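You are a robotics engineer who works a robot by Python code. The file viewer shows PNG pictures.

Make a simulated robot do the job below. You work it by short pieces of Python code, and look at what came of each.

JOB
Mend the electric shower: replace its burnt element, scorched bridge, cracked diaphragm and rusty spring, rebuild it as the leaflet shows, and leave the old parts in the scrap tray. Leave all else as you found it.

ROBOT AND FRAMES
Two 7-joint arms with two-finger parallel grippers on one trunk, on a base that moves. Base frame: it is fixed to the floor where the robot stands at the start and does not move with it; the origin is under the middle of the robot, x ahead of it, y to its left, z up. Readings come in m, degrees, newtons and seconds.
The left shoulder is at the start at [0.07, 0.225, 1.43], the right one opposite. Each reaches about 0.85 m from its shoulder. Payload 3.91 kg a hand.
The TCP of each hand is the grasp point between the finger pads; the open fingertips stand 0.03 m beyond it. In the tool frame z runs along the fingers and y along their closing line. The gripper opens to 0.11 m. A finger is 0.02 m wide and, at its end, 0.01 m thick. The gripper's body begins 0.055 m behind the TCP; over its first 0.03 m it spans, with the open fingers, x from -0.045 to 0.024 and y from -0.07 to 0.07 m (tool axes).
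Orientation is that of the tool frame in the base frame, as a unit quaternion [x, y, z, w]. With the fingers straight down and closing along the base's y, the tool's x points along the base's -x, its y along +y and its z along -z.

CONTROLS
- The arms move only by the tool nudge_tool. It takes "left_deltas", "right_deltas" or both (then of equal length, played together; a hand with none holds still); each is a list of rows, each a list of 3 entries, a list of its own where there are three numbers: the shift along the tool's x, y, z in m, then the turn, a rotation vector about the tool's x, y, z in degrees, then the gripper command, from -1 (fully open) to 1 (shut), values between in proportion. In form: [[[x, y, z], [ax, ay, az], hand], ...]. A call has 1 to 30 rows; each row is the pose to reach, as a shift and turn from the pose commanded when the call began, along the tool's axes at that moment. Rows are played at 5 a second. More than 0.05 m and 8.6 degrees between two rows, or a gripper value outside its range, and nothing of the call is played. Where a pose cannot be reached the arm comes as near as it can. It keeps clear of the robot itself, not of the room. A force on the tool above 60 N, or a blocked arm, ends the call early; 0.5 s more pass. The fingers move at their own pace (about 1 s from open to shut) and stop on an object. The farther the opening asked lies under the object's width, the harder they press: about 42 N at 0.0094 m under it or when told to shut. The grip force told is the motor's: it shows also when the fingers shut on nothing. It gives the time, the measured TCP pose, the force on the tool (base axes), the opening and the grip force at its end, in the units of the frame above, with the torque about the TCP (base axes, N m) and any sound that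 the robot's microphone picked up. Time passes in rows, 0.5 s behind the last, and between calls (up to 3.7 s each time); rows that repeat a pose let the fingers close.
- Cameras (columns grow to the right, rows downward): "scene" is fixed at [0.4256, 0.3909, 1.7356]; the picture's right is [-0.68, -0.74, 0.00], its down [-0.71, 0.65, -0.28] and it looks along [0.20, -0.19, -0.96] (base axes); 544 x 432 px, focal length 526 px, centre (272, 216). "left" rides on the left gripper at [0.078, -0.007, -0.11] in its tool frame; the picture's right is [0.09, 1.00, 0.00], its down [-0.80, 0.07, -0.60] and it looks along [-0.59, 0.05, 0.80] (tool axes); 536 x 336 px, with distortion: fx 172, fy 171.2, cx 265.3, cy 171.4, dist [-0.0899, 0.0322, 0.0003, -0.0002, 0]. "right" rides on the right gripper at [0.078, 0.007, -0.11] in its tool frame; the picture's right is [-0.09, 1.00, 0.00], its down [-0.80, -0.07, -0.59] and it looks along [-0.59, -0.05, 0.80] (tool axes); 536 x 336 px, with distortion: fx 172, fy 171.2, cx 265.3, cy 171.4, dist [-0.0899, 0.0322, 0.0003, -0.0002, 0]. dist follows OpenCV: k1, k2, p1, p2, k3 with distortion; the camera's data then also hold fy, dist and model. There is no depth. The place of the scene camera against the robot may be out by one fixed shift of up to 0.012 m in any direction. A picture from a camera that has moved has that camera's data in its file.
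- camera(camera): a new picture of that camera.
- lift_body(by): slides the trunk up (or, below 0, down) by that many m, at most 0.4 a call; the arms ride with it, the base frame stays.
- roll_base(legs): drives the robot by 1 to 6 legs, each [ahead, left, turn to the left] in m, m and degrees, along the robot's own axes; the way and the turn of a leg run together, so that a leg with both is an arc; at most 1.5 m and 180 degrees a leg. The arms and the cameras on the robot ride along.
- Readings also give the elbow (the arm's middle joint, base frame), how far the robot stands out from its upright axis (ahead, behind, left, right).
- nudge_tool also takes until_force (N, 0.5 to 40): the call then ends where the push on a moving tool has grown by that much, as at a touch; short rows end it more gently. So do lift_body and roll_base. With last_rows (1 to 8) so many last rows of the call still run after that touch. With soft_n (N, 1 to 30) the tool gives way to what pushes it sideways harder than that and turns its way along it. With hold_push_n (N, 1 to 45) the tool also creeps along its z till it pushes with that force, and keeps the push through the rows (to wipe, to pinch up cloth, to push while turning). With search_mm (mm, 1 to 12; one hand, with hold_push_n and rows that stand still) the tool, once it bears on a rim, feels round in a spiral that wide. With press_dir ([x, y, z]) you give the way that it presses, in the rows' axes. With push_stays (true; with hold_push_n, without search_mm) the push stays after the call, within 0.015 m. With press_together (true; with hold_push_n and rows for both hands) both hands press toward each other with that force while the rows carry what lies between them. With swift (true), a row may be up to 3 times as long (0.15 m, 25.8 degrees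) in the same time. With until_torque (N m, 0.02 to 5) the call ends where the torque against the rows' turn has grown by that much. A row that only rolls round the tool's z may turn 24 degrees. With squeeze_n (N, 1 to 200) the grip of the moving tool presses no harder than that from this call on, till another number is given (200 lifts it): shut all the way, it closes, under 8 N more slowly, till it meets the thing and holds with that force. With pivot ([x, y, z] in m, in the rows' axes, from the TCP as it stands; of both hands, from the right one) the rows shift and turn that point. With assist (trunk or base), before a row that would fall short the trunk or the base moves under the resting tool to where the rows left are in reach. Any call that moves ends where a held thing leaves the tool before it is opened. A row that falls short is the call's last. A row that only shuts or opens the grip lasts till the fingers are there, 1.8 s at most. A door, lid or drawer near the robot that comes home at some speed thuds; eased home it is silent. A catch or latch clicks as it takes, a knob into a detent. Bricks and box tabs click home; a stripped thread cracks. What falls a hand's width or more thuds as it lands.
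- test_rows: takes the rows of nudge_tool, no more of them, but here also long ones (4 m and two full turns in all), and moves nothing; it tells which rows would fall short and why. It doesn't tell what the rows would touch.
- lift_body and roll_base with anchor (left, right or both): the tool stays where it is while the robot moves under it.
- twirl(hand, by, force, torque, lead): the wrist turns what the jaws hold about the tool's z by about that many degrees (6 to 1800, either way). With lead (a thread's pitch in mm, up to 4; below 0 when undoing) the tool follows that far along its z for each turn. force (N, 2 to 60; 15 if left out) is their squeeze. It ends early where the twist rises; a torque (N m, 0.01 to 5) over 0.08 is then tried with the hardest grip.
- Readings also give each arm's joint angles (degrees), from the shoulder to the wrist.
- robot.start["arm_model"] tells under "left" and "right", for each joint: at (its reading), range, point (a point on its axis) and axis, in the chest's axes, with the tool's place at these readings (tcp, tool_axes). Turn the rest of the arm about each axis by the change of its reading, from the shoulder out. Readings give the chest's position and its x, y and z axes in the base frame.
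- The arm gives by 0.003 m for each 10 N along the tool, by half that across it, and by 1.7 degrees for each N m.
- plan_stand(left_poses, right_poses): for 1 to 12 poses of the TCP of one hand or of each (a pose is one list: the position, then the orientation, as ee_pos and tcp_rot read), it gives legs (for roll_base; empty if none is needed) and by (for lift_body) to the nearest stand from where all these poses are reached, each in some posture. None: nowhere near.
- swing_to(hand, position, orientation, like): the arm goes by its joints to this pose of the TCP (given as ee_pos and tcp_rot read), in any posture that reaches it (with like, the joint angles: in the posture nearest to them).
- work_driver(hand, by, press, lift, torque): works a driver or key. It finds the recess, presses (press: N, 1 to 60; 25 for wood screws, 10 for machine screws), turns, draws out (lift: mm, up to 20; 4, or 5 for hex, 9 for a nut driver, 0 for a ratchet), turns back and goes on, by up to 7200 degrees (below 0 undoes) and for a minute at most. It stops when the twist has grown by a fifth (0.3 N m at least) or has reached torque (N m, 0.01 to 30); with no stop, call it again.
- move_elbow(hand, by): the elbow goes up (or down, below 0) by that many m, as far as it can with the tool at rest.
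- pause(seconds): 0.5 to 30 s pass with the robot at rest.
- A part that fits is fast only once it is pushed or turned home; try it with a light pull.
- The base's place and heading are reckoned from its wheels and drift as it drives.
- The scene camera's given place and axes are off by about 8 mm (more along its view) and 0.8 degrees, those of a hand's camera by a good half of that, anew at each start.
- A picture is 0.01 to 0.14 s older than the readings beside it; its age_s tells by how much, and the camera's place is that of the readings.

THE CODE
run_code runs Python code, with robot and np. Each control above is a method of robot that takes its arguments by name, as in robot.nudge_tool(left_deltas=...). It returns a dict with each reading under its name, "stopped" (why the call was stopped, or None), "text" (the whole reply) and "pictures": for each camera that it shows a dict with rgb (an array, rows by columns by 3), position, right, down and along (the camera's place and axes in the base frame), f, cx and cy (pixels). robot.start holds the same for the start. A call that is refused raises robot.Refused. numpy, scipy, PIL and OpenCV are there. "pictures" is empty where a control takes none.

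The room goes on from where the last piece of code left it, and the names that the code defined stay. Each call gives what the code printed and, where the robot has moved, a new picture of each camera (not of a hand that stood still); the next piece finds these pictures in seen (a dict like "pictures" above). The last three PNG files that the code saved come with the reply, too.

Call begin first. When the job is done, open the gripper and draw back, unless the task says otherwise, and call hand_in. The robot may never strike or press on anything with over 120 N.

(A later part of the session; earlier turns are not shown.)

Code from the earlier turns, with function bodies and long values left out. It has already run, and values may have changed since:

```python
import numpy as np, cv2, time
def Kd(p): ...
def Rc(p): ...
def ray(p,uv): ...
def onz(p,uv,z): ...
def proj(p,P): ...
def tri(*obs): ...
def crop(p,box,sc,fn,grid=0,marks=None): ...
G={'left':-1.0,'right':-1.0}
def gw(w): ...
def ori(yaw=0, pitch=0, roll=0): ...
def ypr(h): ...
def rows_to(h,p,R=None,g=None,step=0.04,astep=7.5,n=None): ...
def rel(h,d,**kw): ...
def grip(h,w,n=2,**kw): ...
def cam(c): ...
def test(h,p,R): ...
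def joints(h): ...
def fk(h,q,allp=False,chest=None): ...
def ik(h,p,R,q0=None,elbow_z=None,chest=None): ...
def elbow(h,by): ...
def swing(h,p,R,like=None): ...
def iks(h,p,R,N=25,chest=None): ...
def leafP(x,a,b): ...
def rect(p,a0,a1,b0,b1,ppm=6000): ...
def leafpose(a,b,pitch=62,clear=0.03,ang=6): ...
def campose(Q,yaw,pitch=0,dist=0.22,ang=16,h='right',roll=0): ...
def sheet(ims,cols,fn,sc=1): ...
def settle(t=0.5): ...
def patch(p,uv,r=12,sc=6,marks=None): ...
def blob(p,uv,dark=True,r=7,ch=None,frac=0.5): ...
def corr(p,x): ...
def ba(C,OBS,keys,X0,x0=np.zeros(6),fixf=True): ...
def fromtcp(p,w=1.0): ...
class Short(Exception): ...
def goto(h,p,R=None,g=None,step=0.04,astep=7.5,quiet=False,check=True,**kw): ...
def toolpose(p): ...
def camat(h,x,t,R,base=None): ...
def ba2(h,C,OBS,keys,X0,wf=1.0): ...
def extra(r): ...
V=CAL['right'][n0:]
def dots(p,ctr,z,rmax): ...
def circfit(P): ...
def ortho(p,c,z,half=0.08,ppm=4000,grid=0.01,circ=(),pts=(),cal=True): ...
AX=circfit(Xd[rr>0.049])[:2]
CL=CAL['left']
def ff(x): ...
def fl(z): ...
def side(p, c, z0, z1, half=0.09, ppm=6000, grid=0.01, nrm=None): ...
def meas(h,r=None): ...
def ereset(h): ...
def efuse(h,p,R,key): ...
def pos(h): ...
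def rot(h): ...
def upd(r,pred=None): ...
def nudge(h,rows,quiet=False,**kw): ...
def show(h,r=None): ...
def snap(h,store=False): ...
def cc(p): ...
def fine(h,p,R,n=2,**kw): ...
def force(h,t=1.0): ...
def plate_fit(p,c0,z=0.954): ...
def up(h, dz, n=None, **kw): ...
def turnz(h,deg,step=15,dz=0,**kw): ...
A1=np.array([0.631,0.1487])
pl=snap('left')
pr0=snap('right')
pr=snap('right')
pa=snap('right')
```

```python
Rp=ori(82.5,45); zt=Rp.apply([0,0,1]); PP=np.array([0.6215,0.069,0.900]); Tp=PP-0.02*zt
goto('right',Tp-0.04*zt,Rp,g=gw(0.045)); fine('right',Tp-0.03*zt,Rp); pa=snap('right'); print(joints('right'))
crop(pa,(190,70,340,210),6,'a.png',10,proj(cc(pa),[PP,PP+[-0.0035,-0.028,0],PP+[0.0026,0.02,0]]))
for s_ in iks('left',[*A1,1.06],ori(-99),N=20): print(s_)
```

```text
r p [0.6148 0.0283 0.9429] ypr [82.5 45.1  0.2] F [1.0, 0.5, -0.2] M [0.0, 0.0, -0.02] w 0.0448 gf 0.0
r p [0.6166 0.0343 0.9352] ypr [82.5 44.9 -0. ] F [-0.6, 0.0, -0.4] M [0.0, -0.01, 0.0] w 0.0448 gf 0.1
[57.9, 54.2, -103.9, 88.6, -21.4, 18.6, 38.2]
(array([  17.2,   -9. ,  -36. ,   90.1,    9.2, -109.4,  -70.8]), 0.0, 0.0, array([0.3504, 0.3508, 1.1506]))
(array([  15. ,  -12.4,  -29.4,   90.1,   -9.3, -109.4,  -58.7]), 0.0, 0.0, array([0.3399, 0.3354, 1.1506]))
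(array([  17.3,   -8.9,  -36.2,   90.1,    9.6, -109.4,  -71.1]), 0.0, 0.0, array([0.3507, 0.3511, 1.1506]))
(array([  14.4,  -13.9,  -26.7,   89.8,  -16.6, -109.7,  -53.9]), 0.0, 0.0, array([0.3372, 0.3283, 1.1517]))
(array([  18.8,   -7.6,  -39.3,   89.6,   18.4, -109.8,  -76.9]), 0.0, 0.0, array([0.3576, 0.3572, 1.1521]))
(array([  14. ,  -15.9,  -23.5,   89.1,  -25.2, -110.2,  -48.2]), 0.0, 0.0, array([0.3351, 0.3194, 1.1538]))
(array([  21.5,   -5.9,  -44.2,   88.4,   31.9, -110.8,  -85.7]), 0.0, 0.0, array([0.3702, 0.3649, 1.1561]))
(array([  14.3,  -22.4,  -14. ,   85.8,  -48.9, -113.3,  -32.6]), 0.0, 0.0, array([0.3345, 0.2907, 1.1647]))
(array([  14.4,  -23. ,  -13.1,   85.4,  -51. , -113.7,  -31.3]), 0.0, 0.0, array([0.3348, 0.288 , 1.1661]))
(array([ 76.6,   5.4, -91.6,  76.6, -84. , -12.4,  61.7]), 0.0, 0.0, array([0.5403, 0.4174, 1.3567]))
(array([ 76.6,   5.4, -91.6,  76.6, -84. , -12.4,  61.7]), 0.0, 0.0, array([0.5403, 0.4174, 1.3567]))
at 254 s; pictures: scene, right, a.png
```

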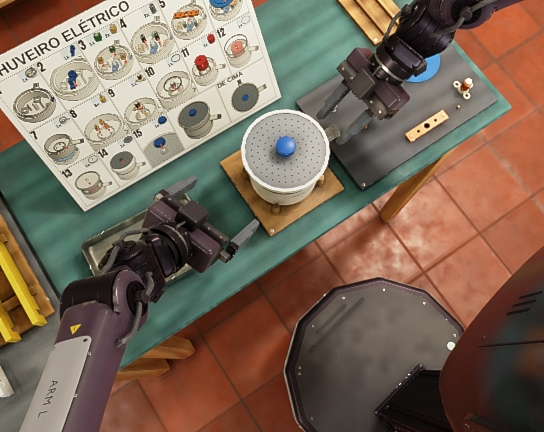

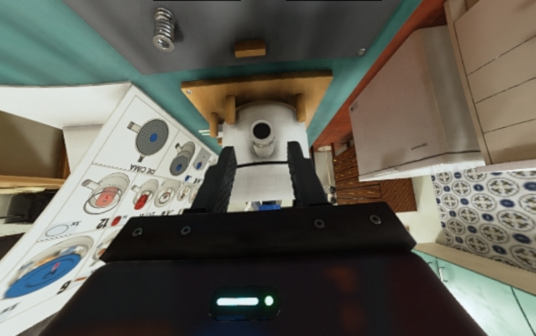

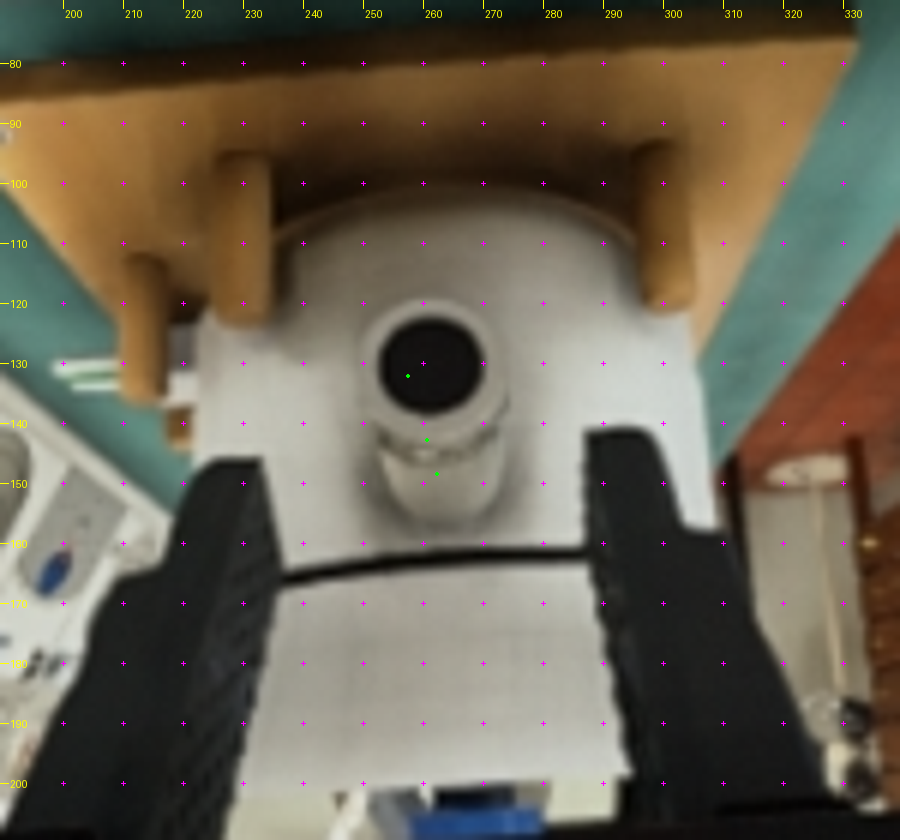

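```python
Rp=ori(81,45); zt=Rp.apply([0,0,1]); PP=np.array([0.6195,0.069,0.899]); Tp=PP-0.02*zt
fine('right',Tp-0.03*zt,Rp,n=1)
goto('right',Tp,Rp,step=0.005,until_force=4); fine('right',Tp,Rp,n=1)
grip('right',0.0,n=3,squeeze_n=60); force('right')
goto('left',[0.63,0.30,1.05],ori(-85,35),g=gw(0.05))
goto('left',[*A1,1.045],ori(-99)); print(joints('left')); settle(); pl=snap('left'); print(plate_fit(pl,A1))
```

```text
r p [0.6138 0.0341 0.9342] ypr [81. 45. -0.] F [-0.9, 0.1, 0.8] M [0.01, 0.01, -0.01] w 0.0448 gf 0.1
r p [0.6178 0.0547 0.9137] ypr [81.  45.  -0.1] F [0.1, 0.2, 0.0] M [-0.03, -0.02, -0.02] w 0.0448 gf 0.0
r p [0.6175 0.0552 0.9129] ypr [81. 45. -0.] F [-0.3, 0.0, 0.6] M [-0.01, -0.01, 0.01] w 0.0448 gf 0.1
r p [0.6175 0.0552 0.9127] ypr [81.  45.  -0.1] F [-0.5, 0.7, 0.3] M [0.0, 0.02, 0.07] w 0.0199 gf 42.1
   mean F [-0.7, 0.7, 0.6] M [-0.01, 0.03, 0.08]
l p [0.6277 0.2975 1.0517] ypr [-85.1  34.9   0. ] F [-0.7, 0.2, -0.4] M [0.05, -0.01, -0.05] w 0.0501 gf 0.1
l p [0.6306 0.1461 1.0464] ypr [-99.1  -0.   -0.2] F [0.1, 0.1, -0.2] M [0.06, 0.01, 0.0] w 0.0501 gf 0.0
[85.8, 3.0, -107.1, 79.2, -72.2, -1.1, 67.7]
(array([0.6322, 0.1481, 0.0536]), [(np.float64(2.6), np.float64(0.77)), (np.float64(-1.8), np.float64(0.91)), (np.float64(-8.8), np.float64(1.0)), (np.float64(4.0), np.float64(0.58))])
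at 264 s; pictures: scene, right, left
```

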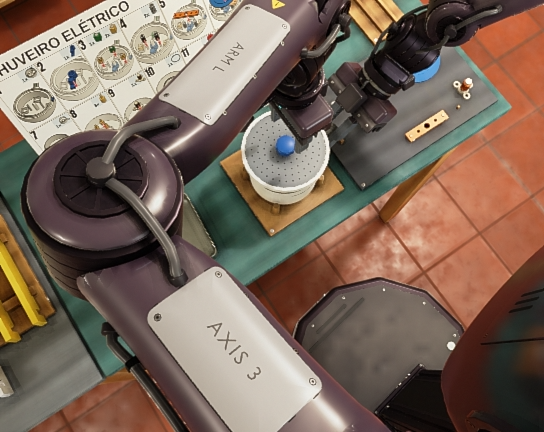

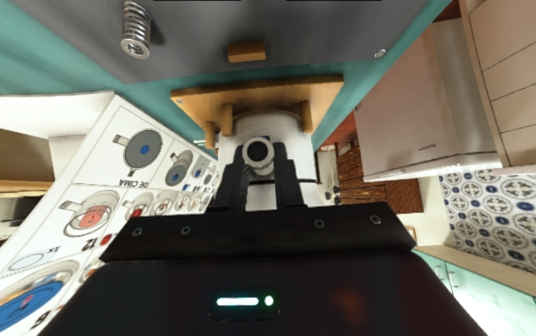

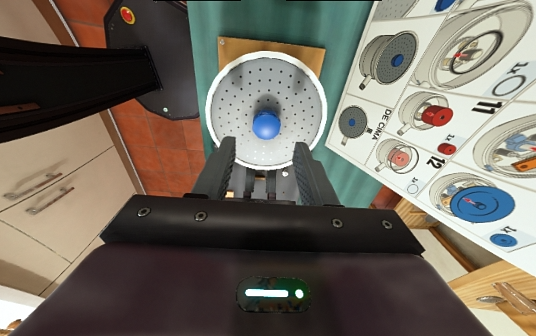

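```python
A2=np.array([0.632,0.1485])
fine('left',[*A2,1.012],ori(-99)); goto('left',[*A2,0.9885],ori(-99),step=0.008,until_force=4); fine('left',[*A2,0.9885],ori(-99),n=1)
grip('left',0.0,n=3,squeeze_n=60); force('left')
def both(t=0.6):
    r=settle(t); print('   L',r['left_ee_pos'],r['left_force'],r['left_moment'],'| R',r['right_ee_pos'],r['right_force'],r['right_moment']); return r
pa0=snap('right')
for k in range(12):
    up('left',0.0015,quiet=True); r=both()
    if r['left_force'][2]<-19: break
pa=snap('right'); sheet([crop(p,(170,60,350,210),4,None,10) for p in (pa0,pa)],2,'a.png')
```

```text
l p [0.6321 0.1491 1.0118] ypr [-99.   0.  -0.] F [-0.1, 1.2, -1.1] M [0.0, -0.01, -0.02] w 0.0501 gf 0.1
l p [0.6318 0.1492 0.9879] ypr [-99.   0.  -0.] F [-0.5, -0.7, 0.2] M [-0.03, 0.02, 0.0] w 0.0501 gf 0.1
l p [0.6321 0.1488 0.9885] ypr [-99.   0.  -0.] F [0.2, -0.3, 0.1] M [0.0, 0.02, -0.02] w 0.0501 gf 0.1
l p [0.6325 0.1488 0.9887] ypr [-99.   0.   0.] F [0.4, 1.4, 1.7] M [0.02, 0.03, 0.02] w 0.0308 gf 42.0
   mean F [0.0, 0.2, 1.2] M [0.0, 0.01, -0.03]
   L [0.6338, 0.1492, 0.9892] [0.0, 0.1, 0.1] [-0.01, -0.02, -0.02] | R [0.6194, 0.0549, 0.9122] [-1.6, 0.5, 0.6] [-0.01, -0.01, 0.11]
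   L [0.6335, 0.149, 0.9893] [1.3, 0.1, -2.8] [-0.02, -0.05, 0.0] | R [0.6195, 0.0534, 0.9126] [-1.7, 0.2, 0.1] [0.0, -0.08, 0.2]
   L [0.6317, 0.1496, 0.9909] [3.3, -0.4, -7.4] [0.03, -0.09, 0.03] | R [0.6177, 0.053, 0.9118] [-2.7, -0.2, 0.7] [0.2, -0.09, 0.26]
   L [0.6322, 0.15, 0.9914] [1.3, 0.3, -9.2] [0.07, -0.12, -0.01] | R [0.6181, 0.0534, 0.9122] [-2.2, 0.9, 2.0] [0.13, -0.1, 0.18]
   L [0.6328, 0.1498, 0.9919] [2.8, -1.5, -11.0] [0.08, -0.08, -0.01] | R [0.6201, 0.0545, 0.9149] [-1.8, 0.8, 3.6] [0.14, -0.1, 0.15]
   L [0.6326, 0.1499, 0.9921] [3.9, -3.4, -12.9] [0.08, -0.12, -0.01] | R [0.62, 0.0546, 0.9152] [-3.7, 1.1, 5.9] [0.1, -0.13, 0.13]
   L [0.6334, 0.1482, 0.9934] [2.8, -3.2, -15.1] [0.08, -0.14, -0.01] | R [0.6197, 0.053, 0.9152] [-3.8, -0.1, 7.7] [0.25, -0.07, 0.13]
   L [0.6323, 0.1479, 0.9936] [4.0, -3.7, -16.9] [0.05, -0.15, -0.03] | R [0.6196, 0.053, 0.9155] [-3.9, -0.9, 9.2] [0.23, -0.13, 0.15]
   L [0.6337, 0.1482, 0.9951] [3.2, -3.1, -19.6] [0.08, -0.11, -0.05] | R [0.6199, 0.0544, 0.9161] [-4.9, -1.7, 10.1] [0.32, -0.06, 0.13]
at 282 s; pictures: scene, right, left, a.png
```

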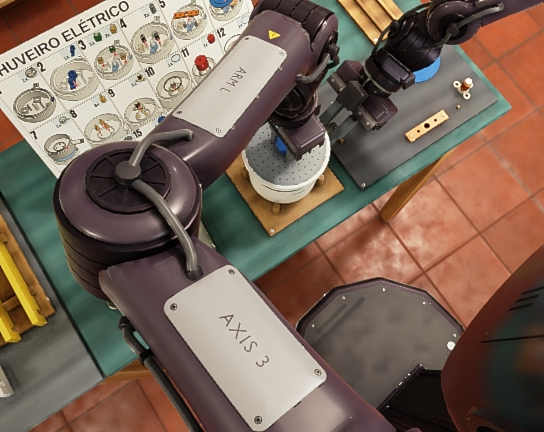

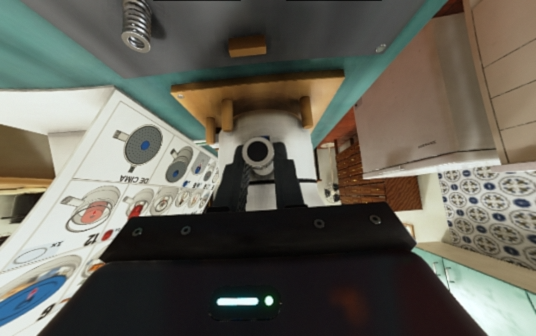

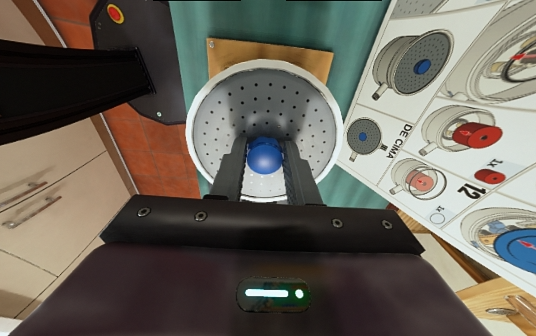

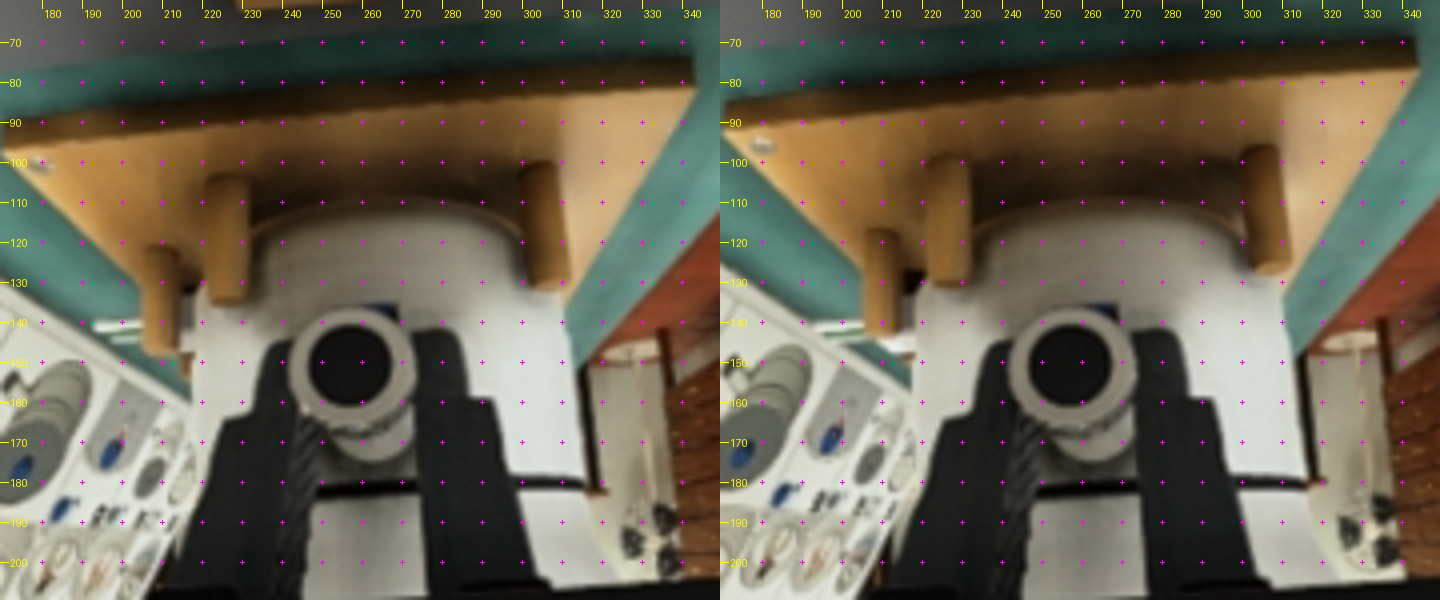

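```python
up('left',-0.0125); both()
ereset('left')
r=upd(robot.twirl(hand='left',by=-1080,force=20,lead=-1.5),{'left':None}); extra(r); show('left'); both(); print(joints('left'))
pa=snap('right'); crop(pa,(170,60,350,210),4,'a.png',10)
```

```text
l p [0.6326 0.1494 0.9889] ypr [-99.   -0.1   0.4] F [1.9, -1.7, -1.0] M [-0.15, 0.02, -0.03] w 0.0308 gf 42.0
   L [0.6326, 0.1493, 0.989] [1.0, 0.2, -1.3] [-0.16, 0.0, -0.06] | R [0.6184, 0.054, 0.9124] [-1.3, 1.8, -0.3] [0.04, -0.01, 0.17]
   >> fingers rolled: -821.0 / strokes: 6
l p [0.6332 0.1495 0.9929] ypr [-0.3 -0.3  0.5] F [-0.6, -0.2, 0.2] M [-0.03, 0.03, 0.01] w 0.0478 gf 0.1
   L [0.6332, 0.1495, 0.993] [-0.4, -0.2, -0.2] [-0.07, 0.03, 0.01] | R [0.6187, 0.0543, 0.9126] [0.0, 0.2, -0.3] [0.0, 0.02, 0.01]
[61.2, 3.3, -81.1, 66.2, -84.2, -29.2, 151.0]
at 353 s; pictures: scene, right, left, a.png
```

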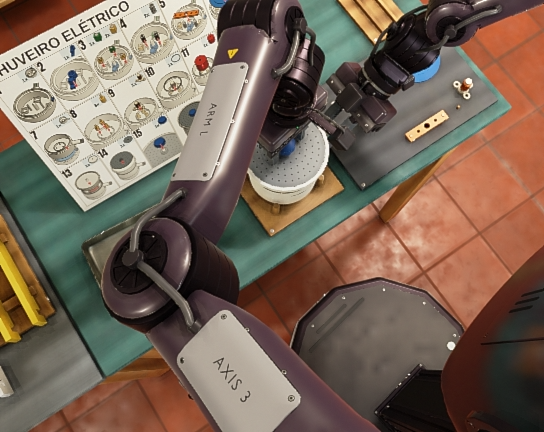

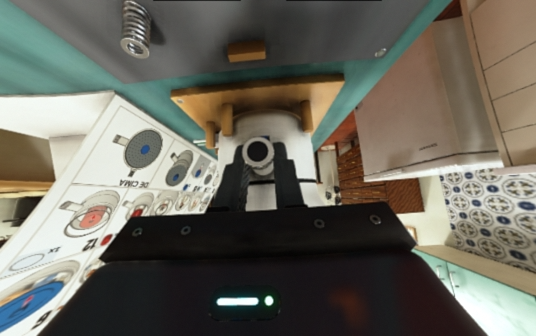

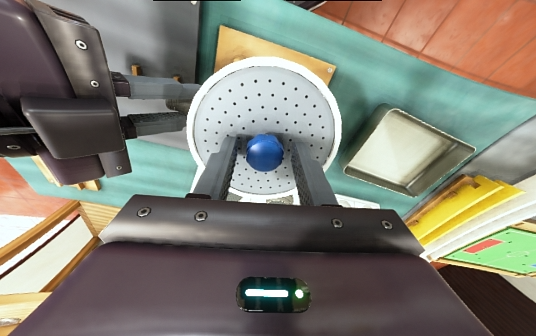

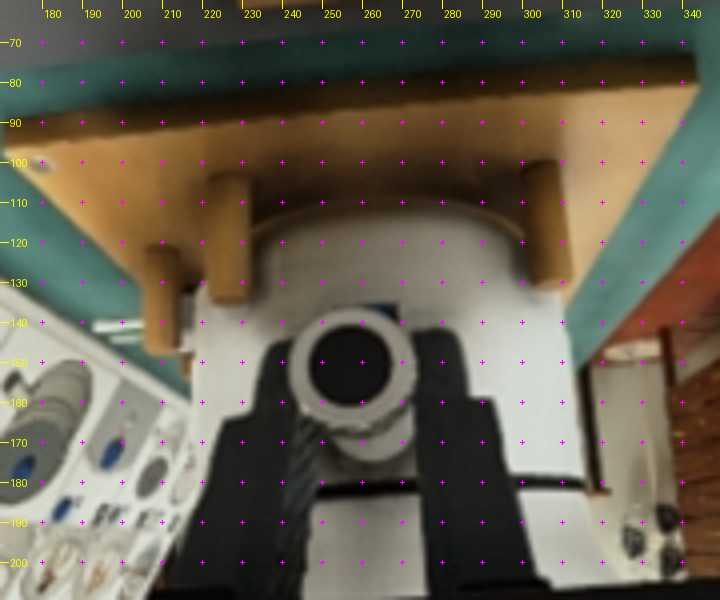

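```python
print(r['text'][-600:])
ereset('left'); turnz('left',-99); settle(); pl=snap('left'); c,_=plate_fit(pl,A2); print(c,joints('left'))
A2=(A2+c[:2])/2
fine('left',[*A2,0.9925],ori(-99),n=1)
grip('left',0.0,n=3,squeeze_n=20); both()
up('left',0.003); r=both()
```

```text
_tcp_rot: [-0.6, 0.702, 0.248, 0.291]
right_force: [0.4, 0.4, 0.1]
right_mean force: [-0.42, 1.43, -0.34]
right_moment: [-0.01, 0.02, 0.0]
right_grip_width: 0.0199
right_gripper_force: 41.9
right_joint angles: [54.4, 49.2, -103.1, 83.9, -18.8, 17.4, 38.9]
right_elbow: [0.4147, -0.2535, 1.3052]
trunk travel left (down, up): [-0.924, 0.016]
robot x, y, heading: [0.1758, 0.1886, 0.1]
stands out: [0.552, 0.265, 0.292, 0.513]
chest position: [0.1829, 0.1841, 1.4284]
chest axes: [[1.0, -0.0004, -0.0042], [0.0004, 1.0, 0.0012], [0.0042, -0.0012, 1.0]]
stops so far: 1
fingers rolled: -821.0
strokes: 6
l p [0.6336 0.1487 0.9921] ypr [-97.   -0.4  -0.1] F [1.1, -2.3, -3.9] M [-0.17, -0.19, -0.01] w 0.0305 gf 42.2
[0.6332 0.1489 0.0536] [80.6, 1.0, -111.6, 73.3, -66.8, -3.5, 66.7]
l p [0.6325 0.1488 0.9924] ypr [-99.  -0.  -0.] F [2.9, -1.2, -3.8] M [-0.03, -0.3, 0.02] w 0.0305 gf 42.4
l p [0.6324 0.1489 0.9924] ypr [-99.1  -0.    0. ] F [2.8, -1.9, -3.4] M [-0.02, -0.14, 0.01] w 0.0307 gf 22.4
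   L [0.6317, 0.1494, 0.9923] [2.5, -1.8, -2.7] [-0.04, -0.16, 0.0] | R [0.6192, 0.0546, 0.9124] [-1.2, 2.4, 1.5] [-0.01, 0.0, 0.2]
l p [0.6322 0.1487 0.9951] ypr [-99.1  -0.1   0. ] F [3.5, -3.7, -8.4] M [-0.03, -0.08, 0.0] w 0.0307 gf 22.1
   L [0.6313, 0.1481, 0.9937] [2.7, -3.7, -7.0] [-0.01, -0.12, 0.03] | R [0.6193, 0.0556, 0.9137] [-3.8, 1.0, 4.6] [0.06, -0.07, 0.19]
at 360 s; pictures: scene, left
```

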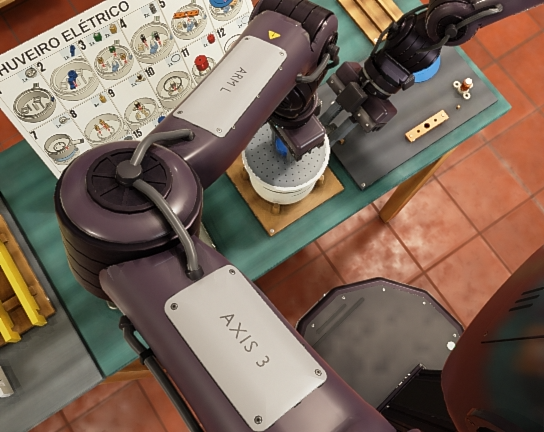

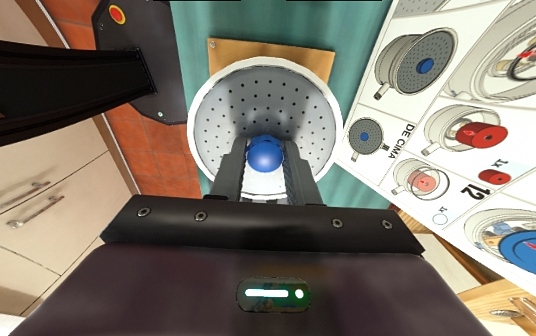

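```python
def force(h,t=1.0):
    r=settle(t); F=r.get(h+'_mean force',r[h+'_force']); print('   mean F',F,'M',r[h+'_moment']); return np.array(F)
def both(t=0.6):
    r=settle(t); print('   L',r['left_ee_pos'],r.get('left_mean force'),r['left_moment'],'| R',r['right_ee_pos'],r.get('right_mean force'),r['right_moment']); return r
def twirl(h,**kw):
    r=upd(robot.twirl(hand=h,**kw),{h:None}); extra(r); ereset(h); show(h); print(joints(h))
    G[h]=1.0 if r[h+'_gripper_force']>1 else gw(r[h+'_grip_width']); return r
up('left',-0.004); both()
r=twirl('left',by=-900,force=20,lead=-1.5); both()
```

```text
l p [0.6322 0.1487 0.9911] ypr [-99.2  -0.    0. ] F [1.6, -1.6, -0.4] M [-0.09, -0.1, -0.03] w 0.0307 gf 22.4
   L [0.6327, 0.1486, 0.9923] [1.64, -1.11, 0.09] [-0.06, -0.08, -0.02] | R [0.6193, 0.056, 0.9121] [-1.24, 1.34, 0.9] [-0.02, -0.03, 0.12]
   >> fingers rolled: -820.0 / strokes: 6 / stopped: it has come off its thread and is still held
l p [0.6339 0.1508 1.0021] ypr [ 1.1 -0.6 -0.6] F [0.0, -0.4, 0.3] M [-0.02, -0.01, -0.02] w 0.0307 gf 20.1
[64.6, 4.8, -84.9, 69.1, -82.4, -24.0, 152.4]
   L [0.6339, 0.1507, 1.002] [0.22, -0.19, 0.06] [-0.01, 0.0, 0.01] | R [0.6193, 0.0559, 0.9122] [-0.16, 0.26, -0.38] [0.06, 0.0, -0.02]
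at 422 s; pictures: scene, left
```

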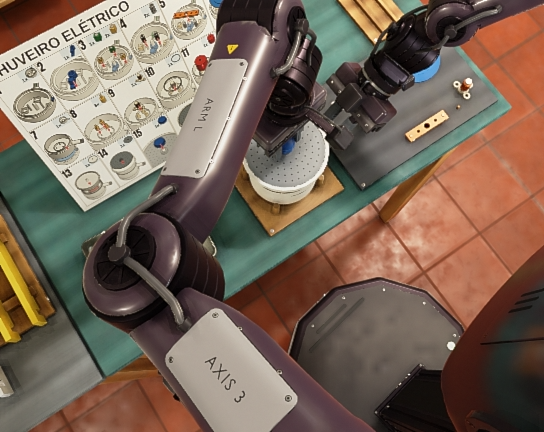

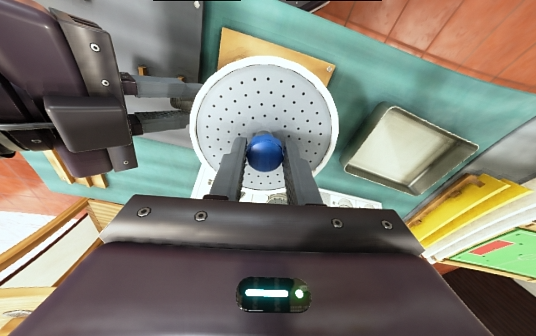

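```python
up('left',0.025); ereset('left')
goto('left',[0.63,0.17,1.04],ori(-60)); goto('left',[0.60,0.30,1.03],ori(-99)); settle(); pl=snap('left'); print(joints('left'))
ortho(pl,(0.64,0.30),0.825,0.13,4000,0.02).save('a.png')
ortho(V[0],(0.64,0.33),0.845,0.13,4000,0.02).save('b.png')
```

```text
l p [0.6337 0.1502 1.0267] ypr [ 1.1 -0.6 -0.6] F [0.4, -0.3, -1.2] M [-0.01, 0.0, 0.01] w 0.0307 gf 20.0
l p [0.6303 0.1705 1.0395] ypr [-60.1   0.    0.1] F [0.4, 0.4, 0.3] M [-0.01, 0.01, -0.03] w 0.0307 gf 19.9
l p [0.5996 0.2973 1.0302] ypr [-99.1   0.1   0. ] F [0.5, 0.1, 1.2] M [-0.01, 0.0, 0.02] w 0.0307 gf 20.2
[92.0, 29.6, -117.7, 104.2, -63.3, -4.8, 64.2]
at 428 s; pictures: scene, left, a.png, b.png
```

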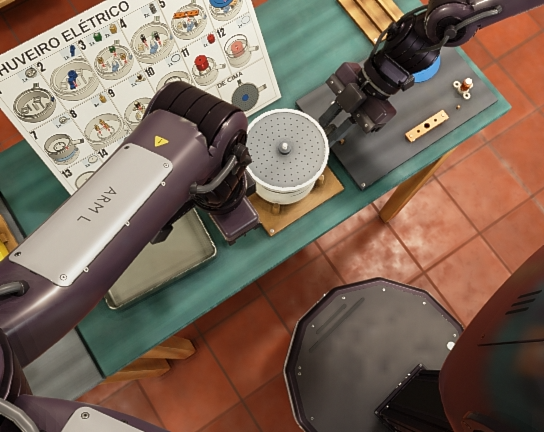

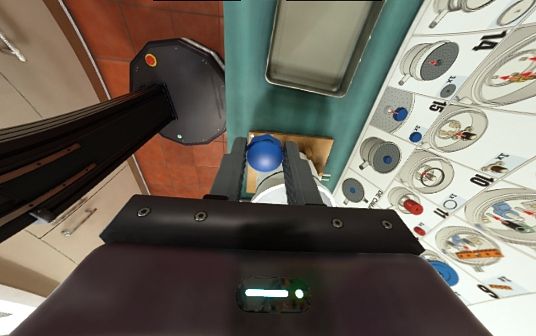

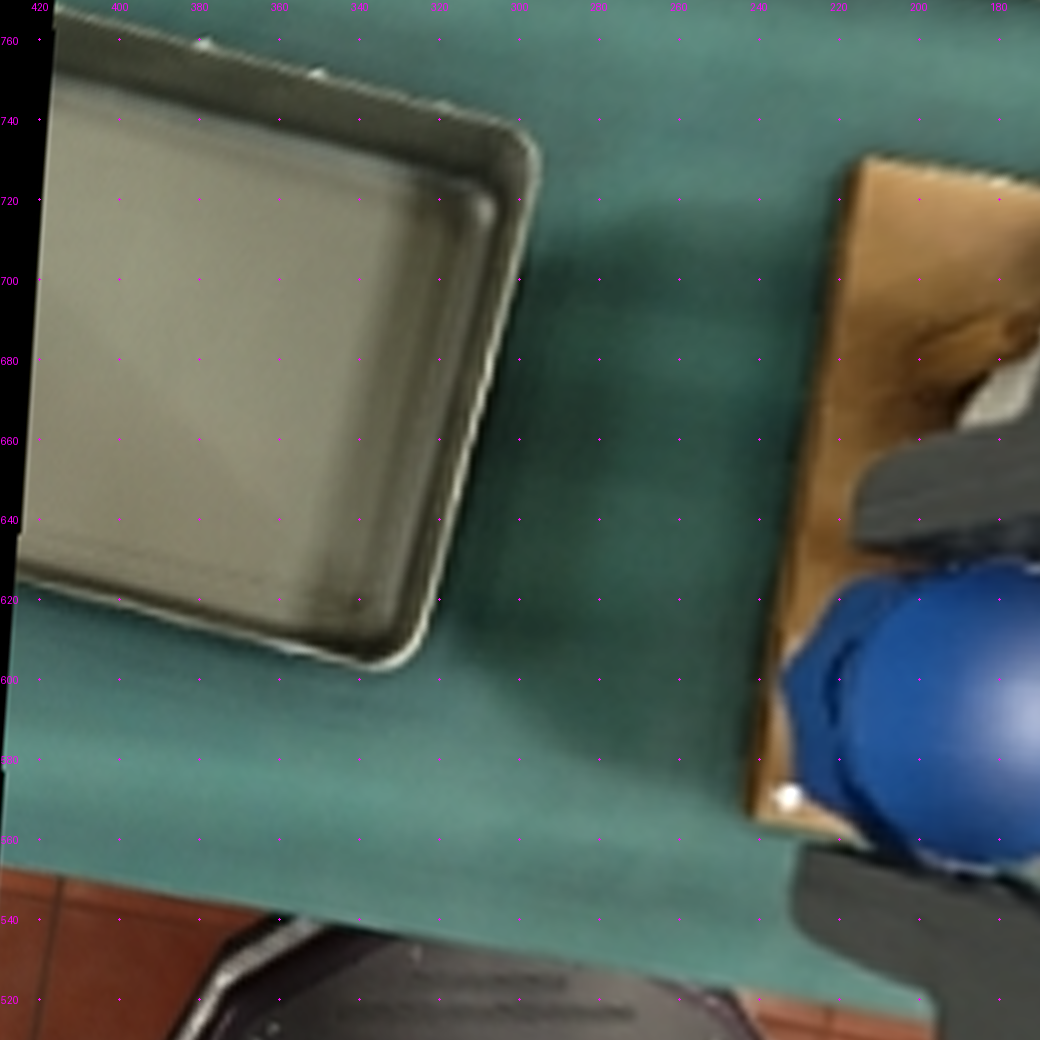

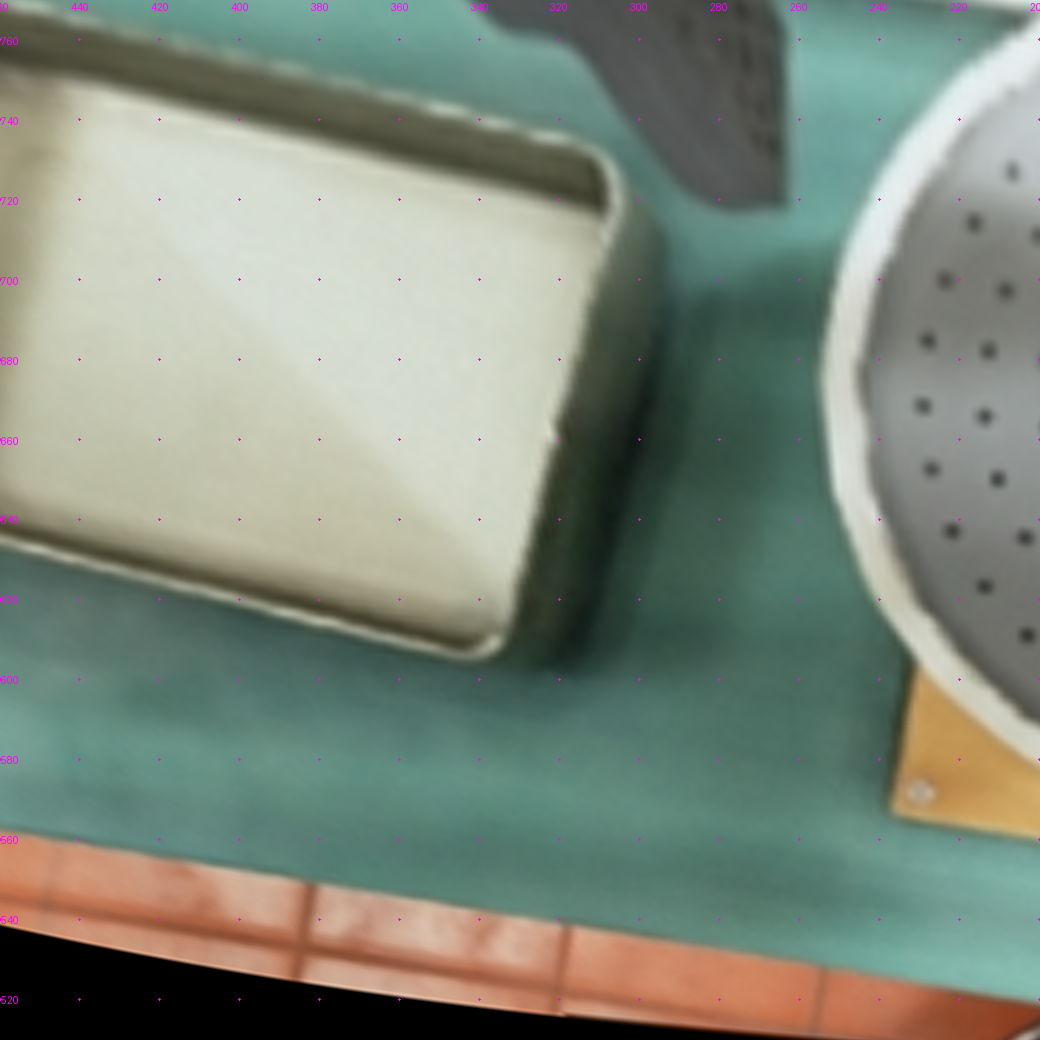

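```python
KP=np.array([0.585,0.287])
goto('left',[*KP,0.93],ori(-99),step=0.025); fine('left',[*KP,0.868],ori(-99),n=1,step=0.02); print(joints('left'))
up('left',-0.02,until_force=4); force('left')
```

```text
l p [0.5841 0.2847 0.9289] ypr [-99.    0.1   0. ] F [-0.2, 0.5, -0.8] M [-0.03, 0.0, 0.01] w 0.0307 gf 20.8
l p [0.5854 0.2873 0.8684] ypr [-99.   -0.1   0. ] F [0.1, 0.4, -0.5] M [0.02, 0.01, 0.03] w 0.0307 gf 19.8
[71.1, 19.5, -123.3, 81.6, -48.4, -12.7, 53.9]
l p [0.5851 0.2896 0.8498] ypr [-99.   -0.1   0. ] F [0.1, -0.2, -0.5] M [0.02, 0.04, -0.01] w 0.0307 gf 20.6
   mean F [-0.04, -0.66, 0.6] M [-0.03, 0.04, 0.02]
at 437 s; pictures: scene, left
```

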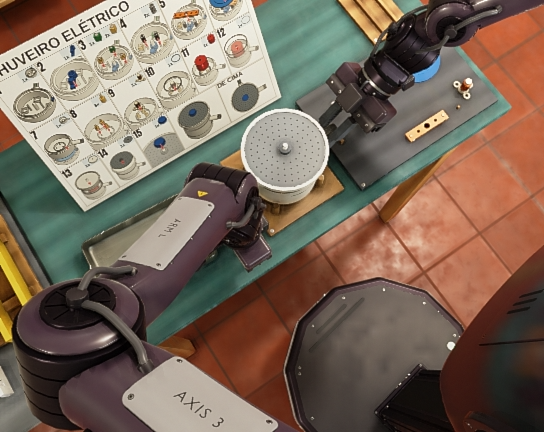

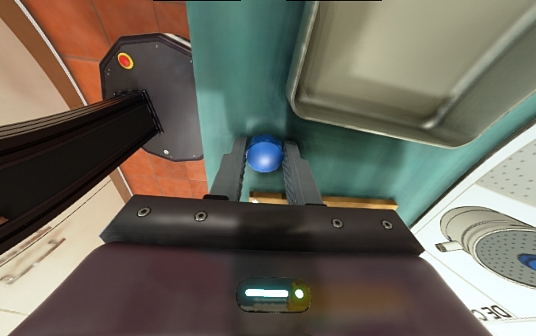

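```python
r=up('left',-0.008,until_force=4); force('left')
if r['stopped']:
    KNOB=(pos('left'),rot('left'))
    grip('left',0.048,n=3); pk=snap('left'); up('left',0.04); goto('left',[*KP,1.0],ori(-99),step=0.03)
    crop(pk,(210,110,320,200),7,'a.png',10)
```

```text
>> stopped in row 2 (left hand): the force on the tool changed by as much as was asked; the commanded pose now lies on the row's line, as far along as the tool got
l p [0.5855 0.2897 0.8499] ypr [-98.9  -0.2   0.1] F [0.2, 0.3, 0.2] M [0.0, 0.01, 0.02] w 0.0307 gf 20.1
   mean F [-0.03, 0.44, 0.19] M [0.03, 0.01, 0.01]
l p [0.586  0.2894 0.8503] ypr [-98.9  -0.2   0. ] F [0.2, -1.0, -0.5] M [0.01, -0.02, -0.01] w 0.0477 gf 0.1
l p [0.5876 0.2899 0.8897] ypr [-98.9  -0.2   0. ] F [1.3, 0.7, -1.1] M [0.01, 0.02, -0.01] w 0.0477 gf 0.0
l p [0.5848 0.2878 1.0005] ypr [-99.   -0.1  -0. ] F [0.4, 0.7, 0.7] M [-0.01, -0.02, -0.02] w 0.0477 gf 0.1
at 443 s; pictures: scene, left, a.png
```

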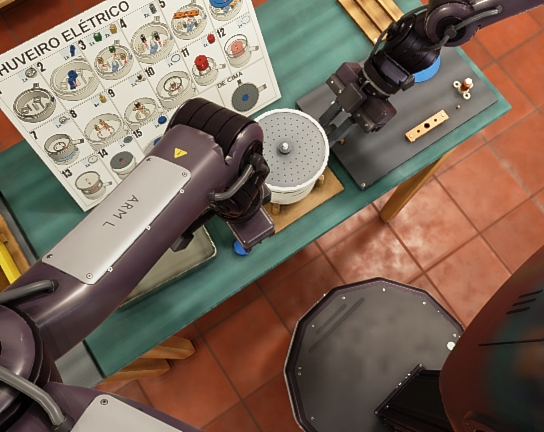

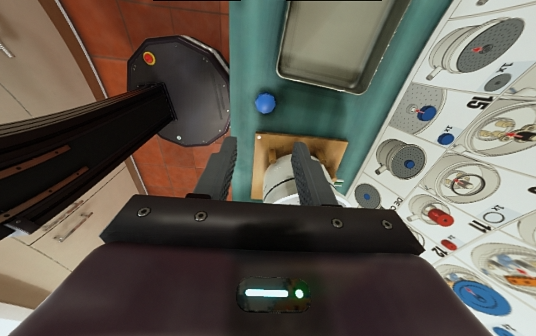

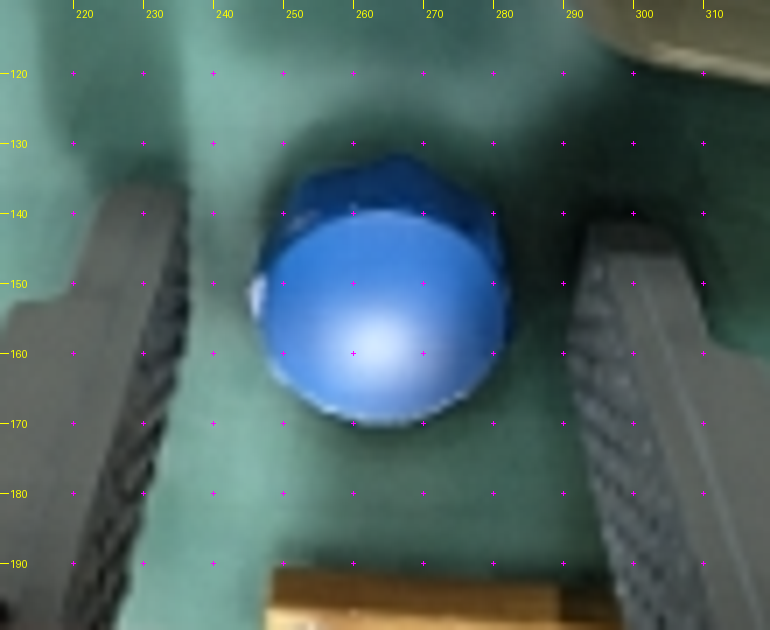

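```python
goto('left',[0.61,0.24,1.03],ori(-99),g=gw(0.035)); settle(); p1=snap('left')
fine('left',[*A2,1.012],ori(-99)); p2=snap('left'); c,_=plate_fit(p2,A2); print(c)
sheet([side(p1,c[:2],0.93,0.99,0.03,11000,0.005),side(p2,c[:2],0.93,0.99,0.03,11000,0.005)],2,'a.png')
crop(p2,(220,100,310,190),8,'b.png',10)
```

```text
l p [0.6095 0.2401 1.0297] ypr [-99.  -0.   0.] F [0.3, -0.7, 0.1] M [0.01, 0.03, 0.01] w 0.0354 gf 0.1
l p [0.6327 0.1488 1.0118] ypr [-99.  -0.   0.] F [0.8, 0.0, -1.1] M [-0.01, 0.01, 0.02] w 0.0354 gf 0.1
[0.6339 0.148  0.0534]
at 447 s; pictures: scene, left, a.png, b.png
```

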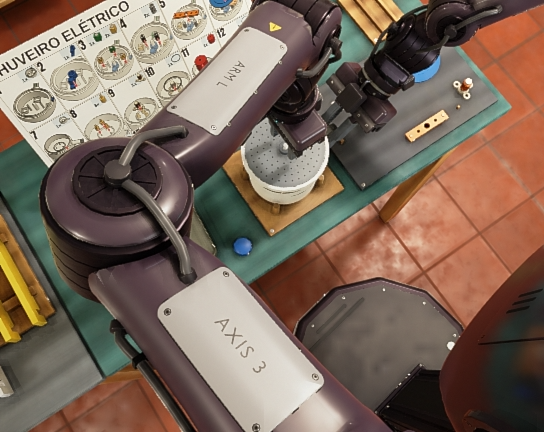

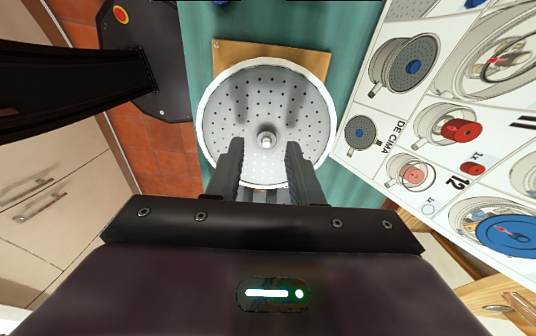

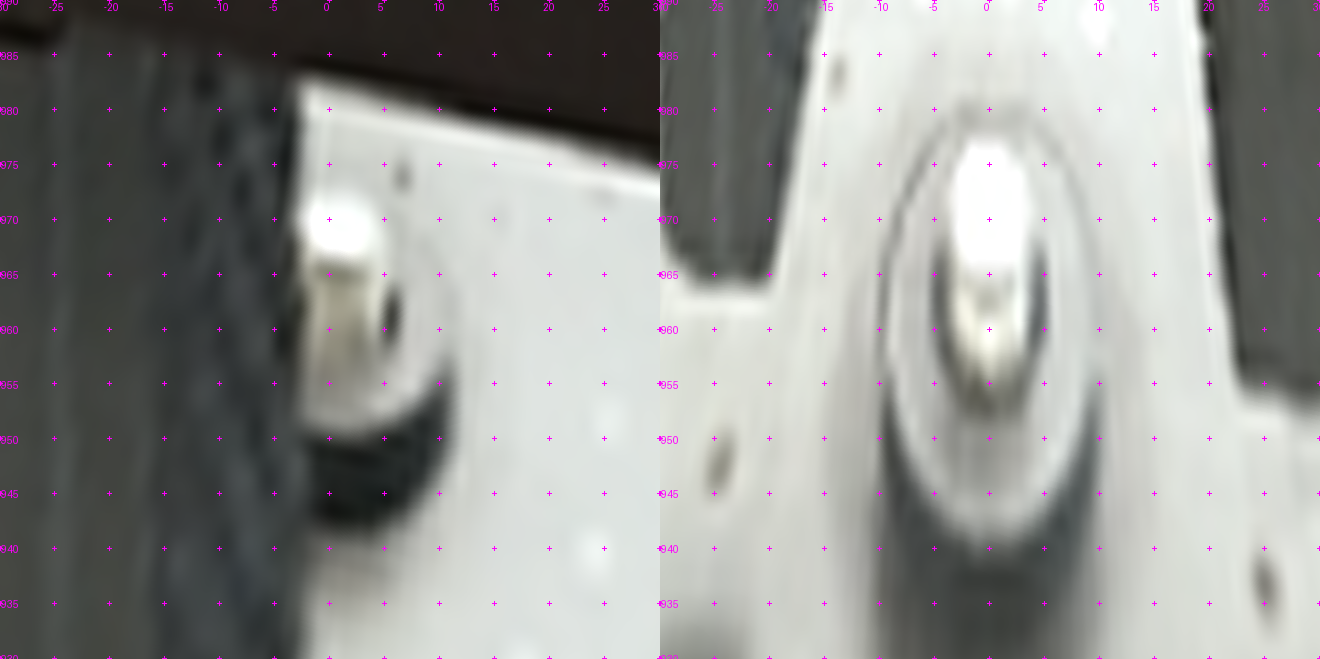

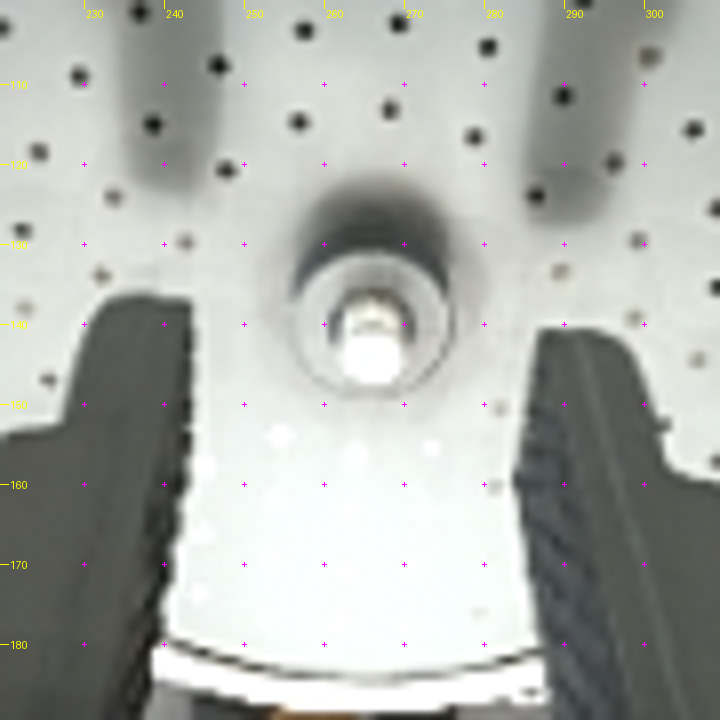

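```python
A2=np.array([0.6333,0.1485])
goto('left',[*A2,0.9865],ori(-99),step=0.008,until_force=4); fine('left',[*A2,0.9858],ori(-99),n=1)
grip('left',0.0,n=3,squeeze_n=30); both()
for k in range(4):
    up('left',0.0015,quiet=True); r=both()
    if r['left_force'][2]<-10: break
pa=snap('right'); crop(pa,(170,60,350,210),4,'a.png',10)
```

```text
l p [0.6311 0.1503 0.9867] ypr [-99.  -0.   0.] F [0.1, 1.1, 0.3] M [0.03, 0.0, 0.0] w 0.0354 gf 0.1
l p [0.6334 0.1481 0.9855] ypr [-99.  -0.   0.] F [0.5, 0.0, 0.5] M [0.0, 0.0, -0.04] w 0.0354 gf 0.0
l p [0.6335 0.1479 0.9854] ypr [-99.  -0.  -0.] F [-0.5, -0.3, -0.2] M [0.0, 0.0, 0.0] w 0.0191 gf 24.8
   L [0.6336, 0.1475, 0.9851] [0.02, -0.23, 0.18] [0.03, 0.02, -0.02] | R [0.6193, 0.0558, 0.9122] [-0.26, 0.9, 0.05] [-0.02, 0.04, 0.06]
   L [0.6324, 0.1491, 0.9874] [0.15, -0.18, 0.08] [0.0, 0.01, 0.0] | R [0.6193, 0.0558, 0.9122] [-0.51, 0.7, -0.01] [-0.01, 0.0, 0.03]
   L [0.6336, 0.1491, 0.9884] [-0.07, 0.12, -0.76] [-0.02, -0.01, -0.03] | R [0.6193, 0.0558, 0.9122] [-0.32, 0.01, -0.35] [0.02, 0.06, -0.01]
   L [0.6335, 0.1487, 0.9915] [-0.17, 0.34, -0.9] [0.0, 0.02, 0.0] | R [0.6193, 0.0558, 0.9122] [-0.5, -0.07, -0.03] [0.0, -0.02, 0.04]
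   L [0.6338, 0.1491, 0.9925] [-0.02, -0.45, -0.54] [-0.05, 0.0, -0.03] | R [0.6193, 0.0558, 0.9122] [-0.13, 0.2, 0.05] [0.01, 0.01, 0.05]
at 458 s; pictures: scene, left, a.png
```

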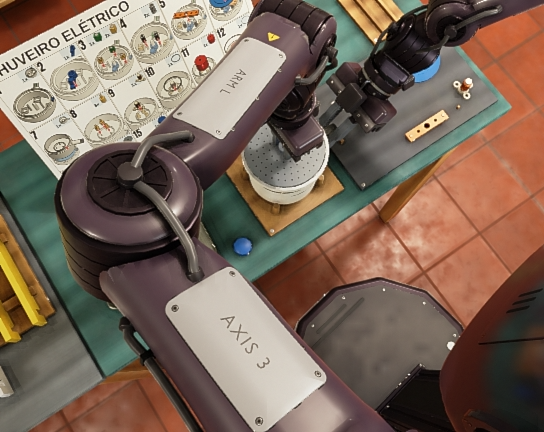

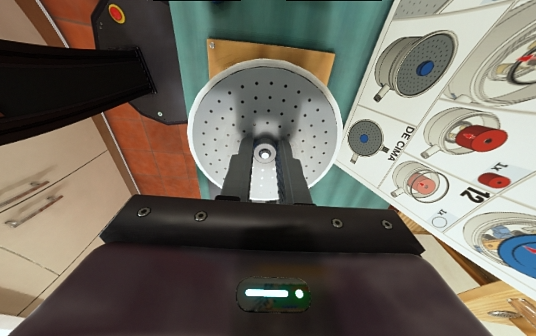

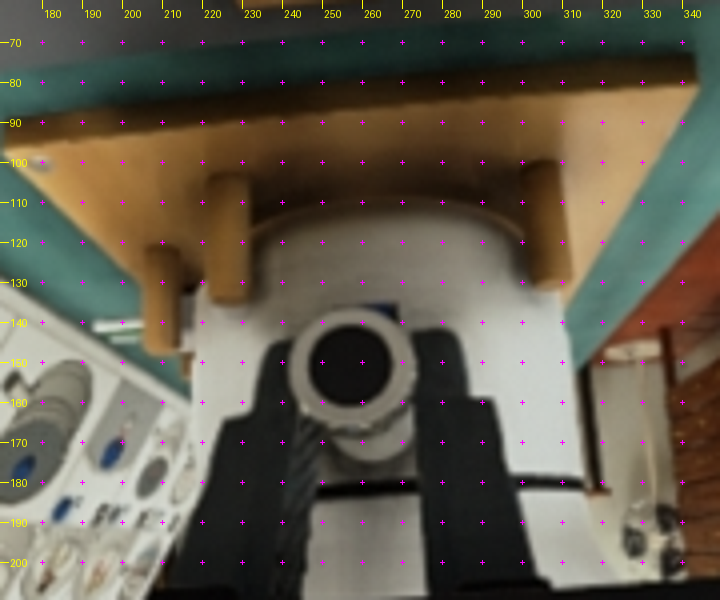

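```python
up('left',-0.008,until_force=3); both()
grip('left',0.03); ereset('left'); up('left',0.008); fine('left',[*A2,0.9932],ori(-99))
grip('left',0.0,n=3,squeeze_n=60); both()
for k in range(8):
    up('left',0.0015,quiet=True); r=both()
    if r['left_mean force'][2]<-9: break
pa=snap('right'); crop(pa,(170,60,350,210),4,'a.png',10)
```

```text
>> stopped in row 6 (left hand): the force on the tool changed by as much as was asked; the commanded pose now lies on the row's line, as far along as the tool got
l p [0.6333 0.1487 0.9879] ypr [-99.1  -0.1  -0.1] F [0.4, -1.3, 0.2] M [-0.01, 0.01, 0.0] w 0.0191 gf 25.1
   L [0.6333, 0.1487, 0.9878] [0.79, -1.16, -0.03] [-0.02, 0.0, 0.0] | R [0.6193, 0.0559, 0.9122] [-0.35, 0.76, -0.03] [-0.02, 0.01, 0.02]
l p [0.6327 0.1492 0.9881] ypr [-99.1  -0.   -0. ] F [-0.3, 0.7, -0.9] M [0.02, -0.02, 0.02] w 0.0298 gf 0.0
l p [0.633  0.1494 0.9963] ypr [-99.1   0.    0. ] F [0.1, 0.0, -0.6] M [0.0, 0.01, -0.01] w 0.0298 gf 0.0
l p [0.6334 0.1486 0.993 ] ypr [-99.   0.   0.] F [-1.1, 0.4, 0.6] M [0.0, 0.01, -0.04] w 0.0298 gf 0.0
l p [0.6334 0.1487 0.993 ] ypr [-99.   0.   0.] F [1.3, -0.8, 0.9] M [-0.01, -0.03, 0.01] w 0.0062 gf 42.1
   L [0.6336, 0.1489, 0.993] [0.77, -0.32, 1.15] [0.0, -0.04, 0.05] | R [0.6192, 0.0559, 0.9122] [-0.59, 0.45, -0.42] [-0.01, 0.02, 0.05]
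   L [0.6336, 0.149, 0.993] [1.13, -1.35, -3.41] [-0.06, -0.04, 0.06] | R [0.6193, 0.0559, 0.9122] [-0.7, 0.88, 0.44] [-0.01, 0.03, 0.07]
   L [0.6336, 0.1486, 0.9953] [1.09, -1.6, -8.03] [-0.01, -0.05, 0.01] | R [0.6177, 0.0547, 0.9123] [-1.12, 1.01, 2.2] [0.06, -0.03, 0.1]
   L [0.6335, 0.1485, 0.9956] [1.23, -1.7, -9.34] [0.02, -0.08, 0.02] | R [0.6176, 0.0547, 0.9124] [-0.7, 1.09, 3.11] [0.08, 0.0, 0.09]
at 470 s; pictures: scene, left, a.png
```

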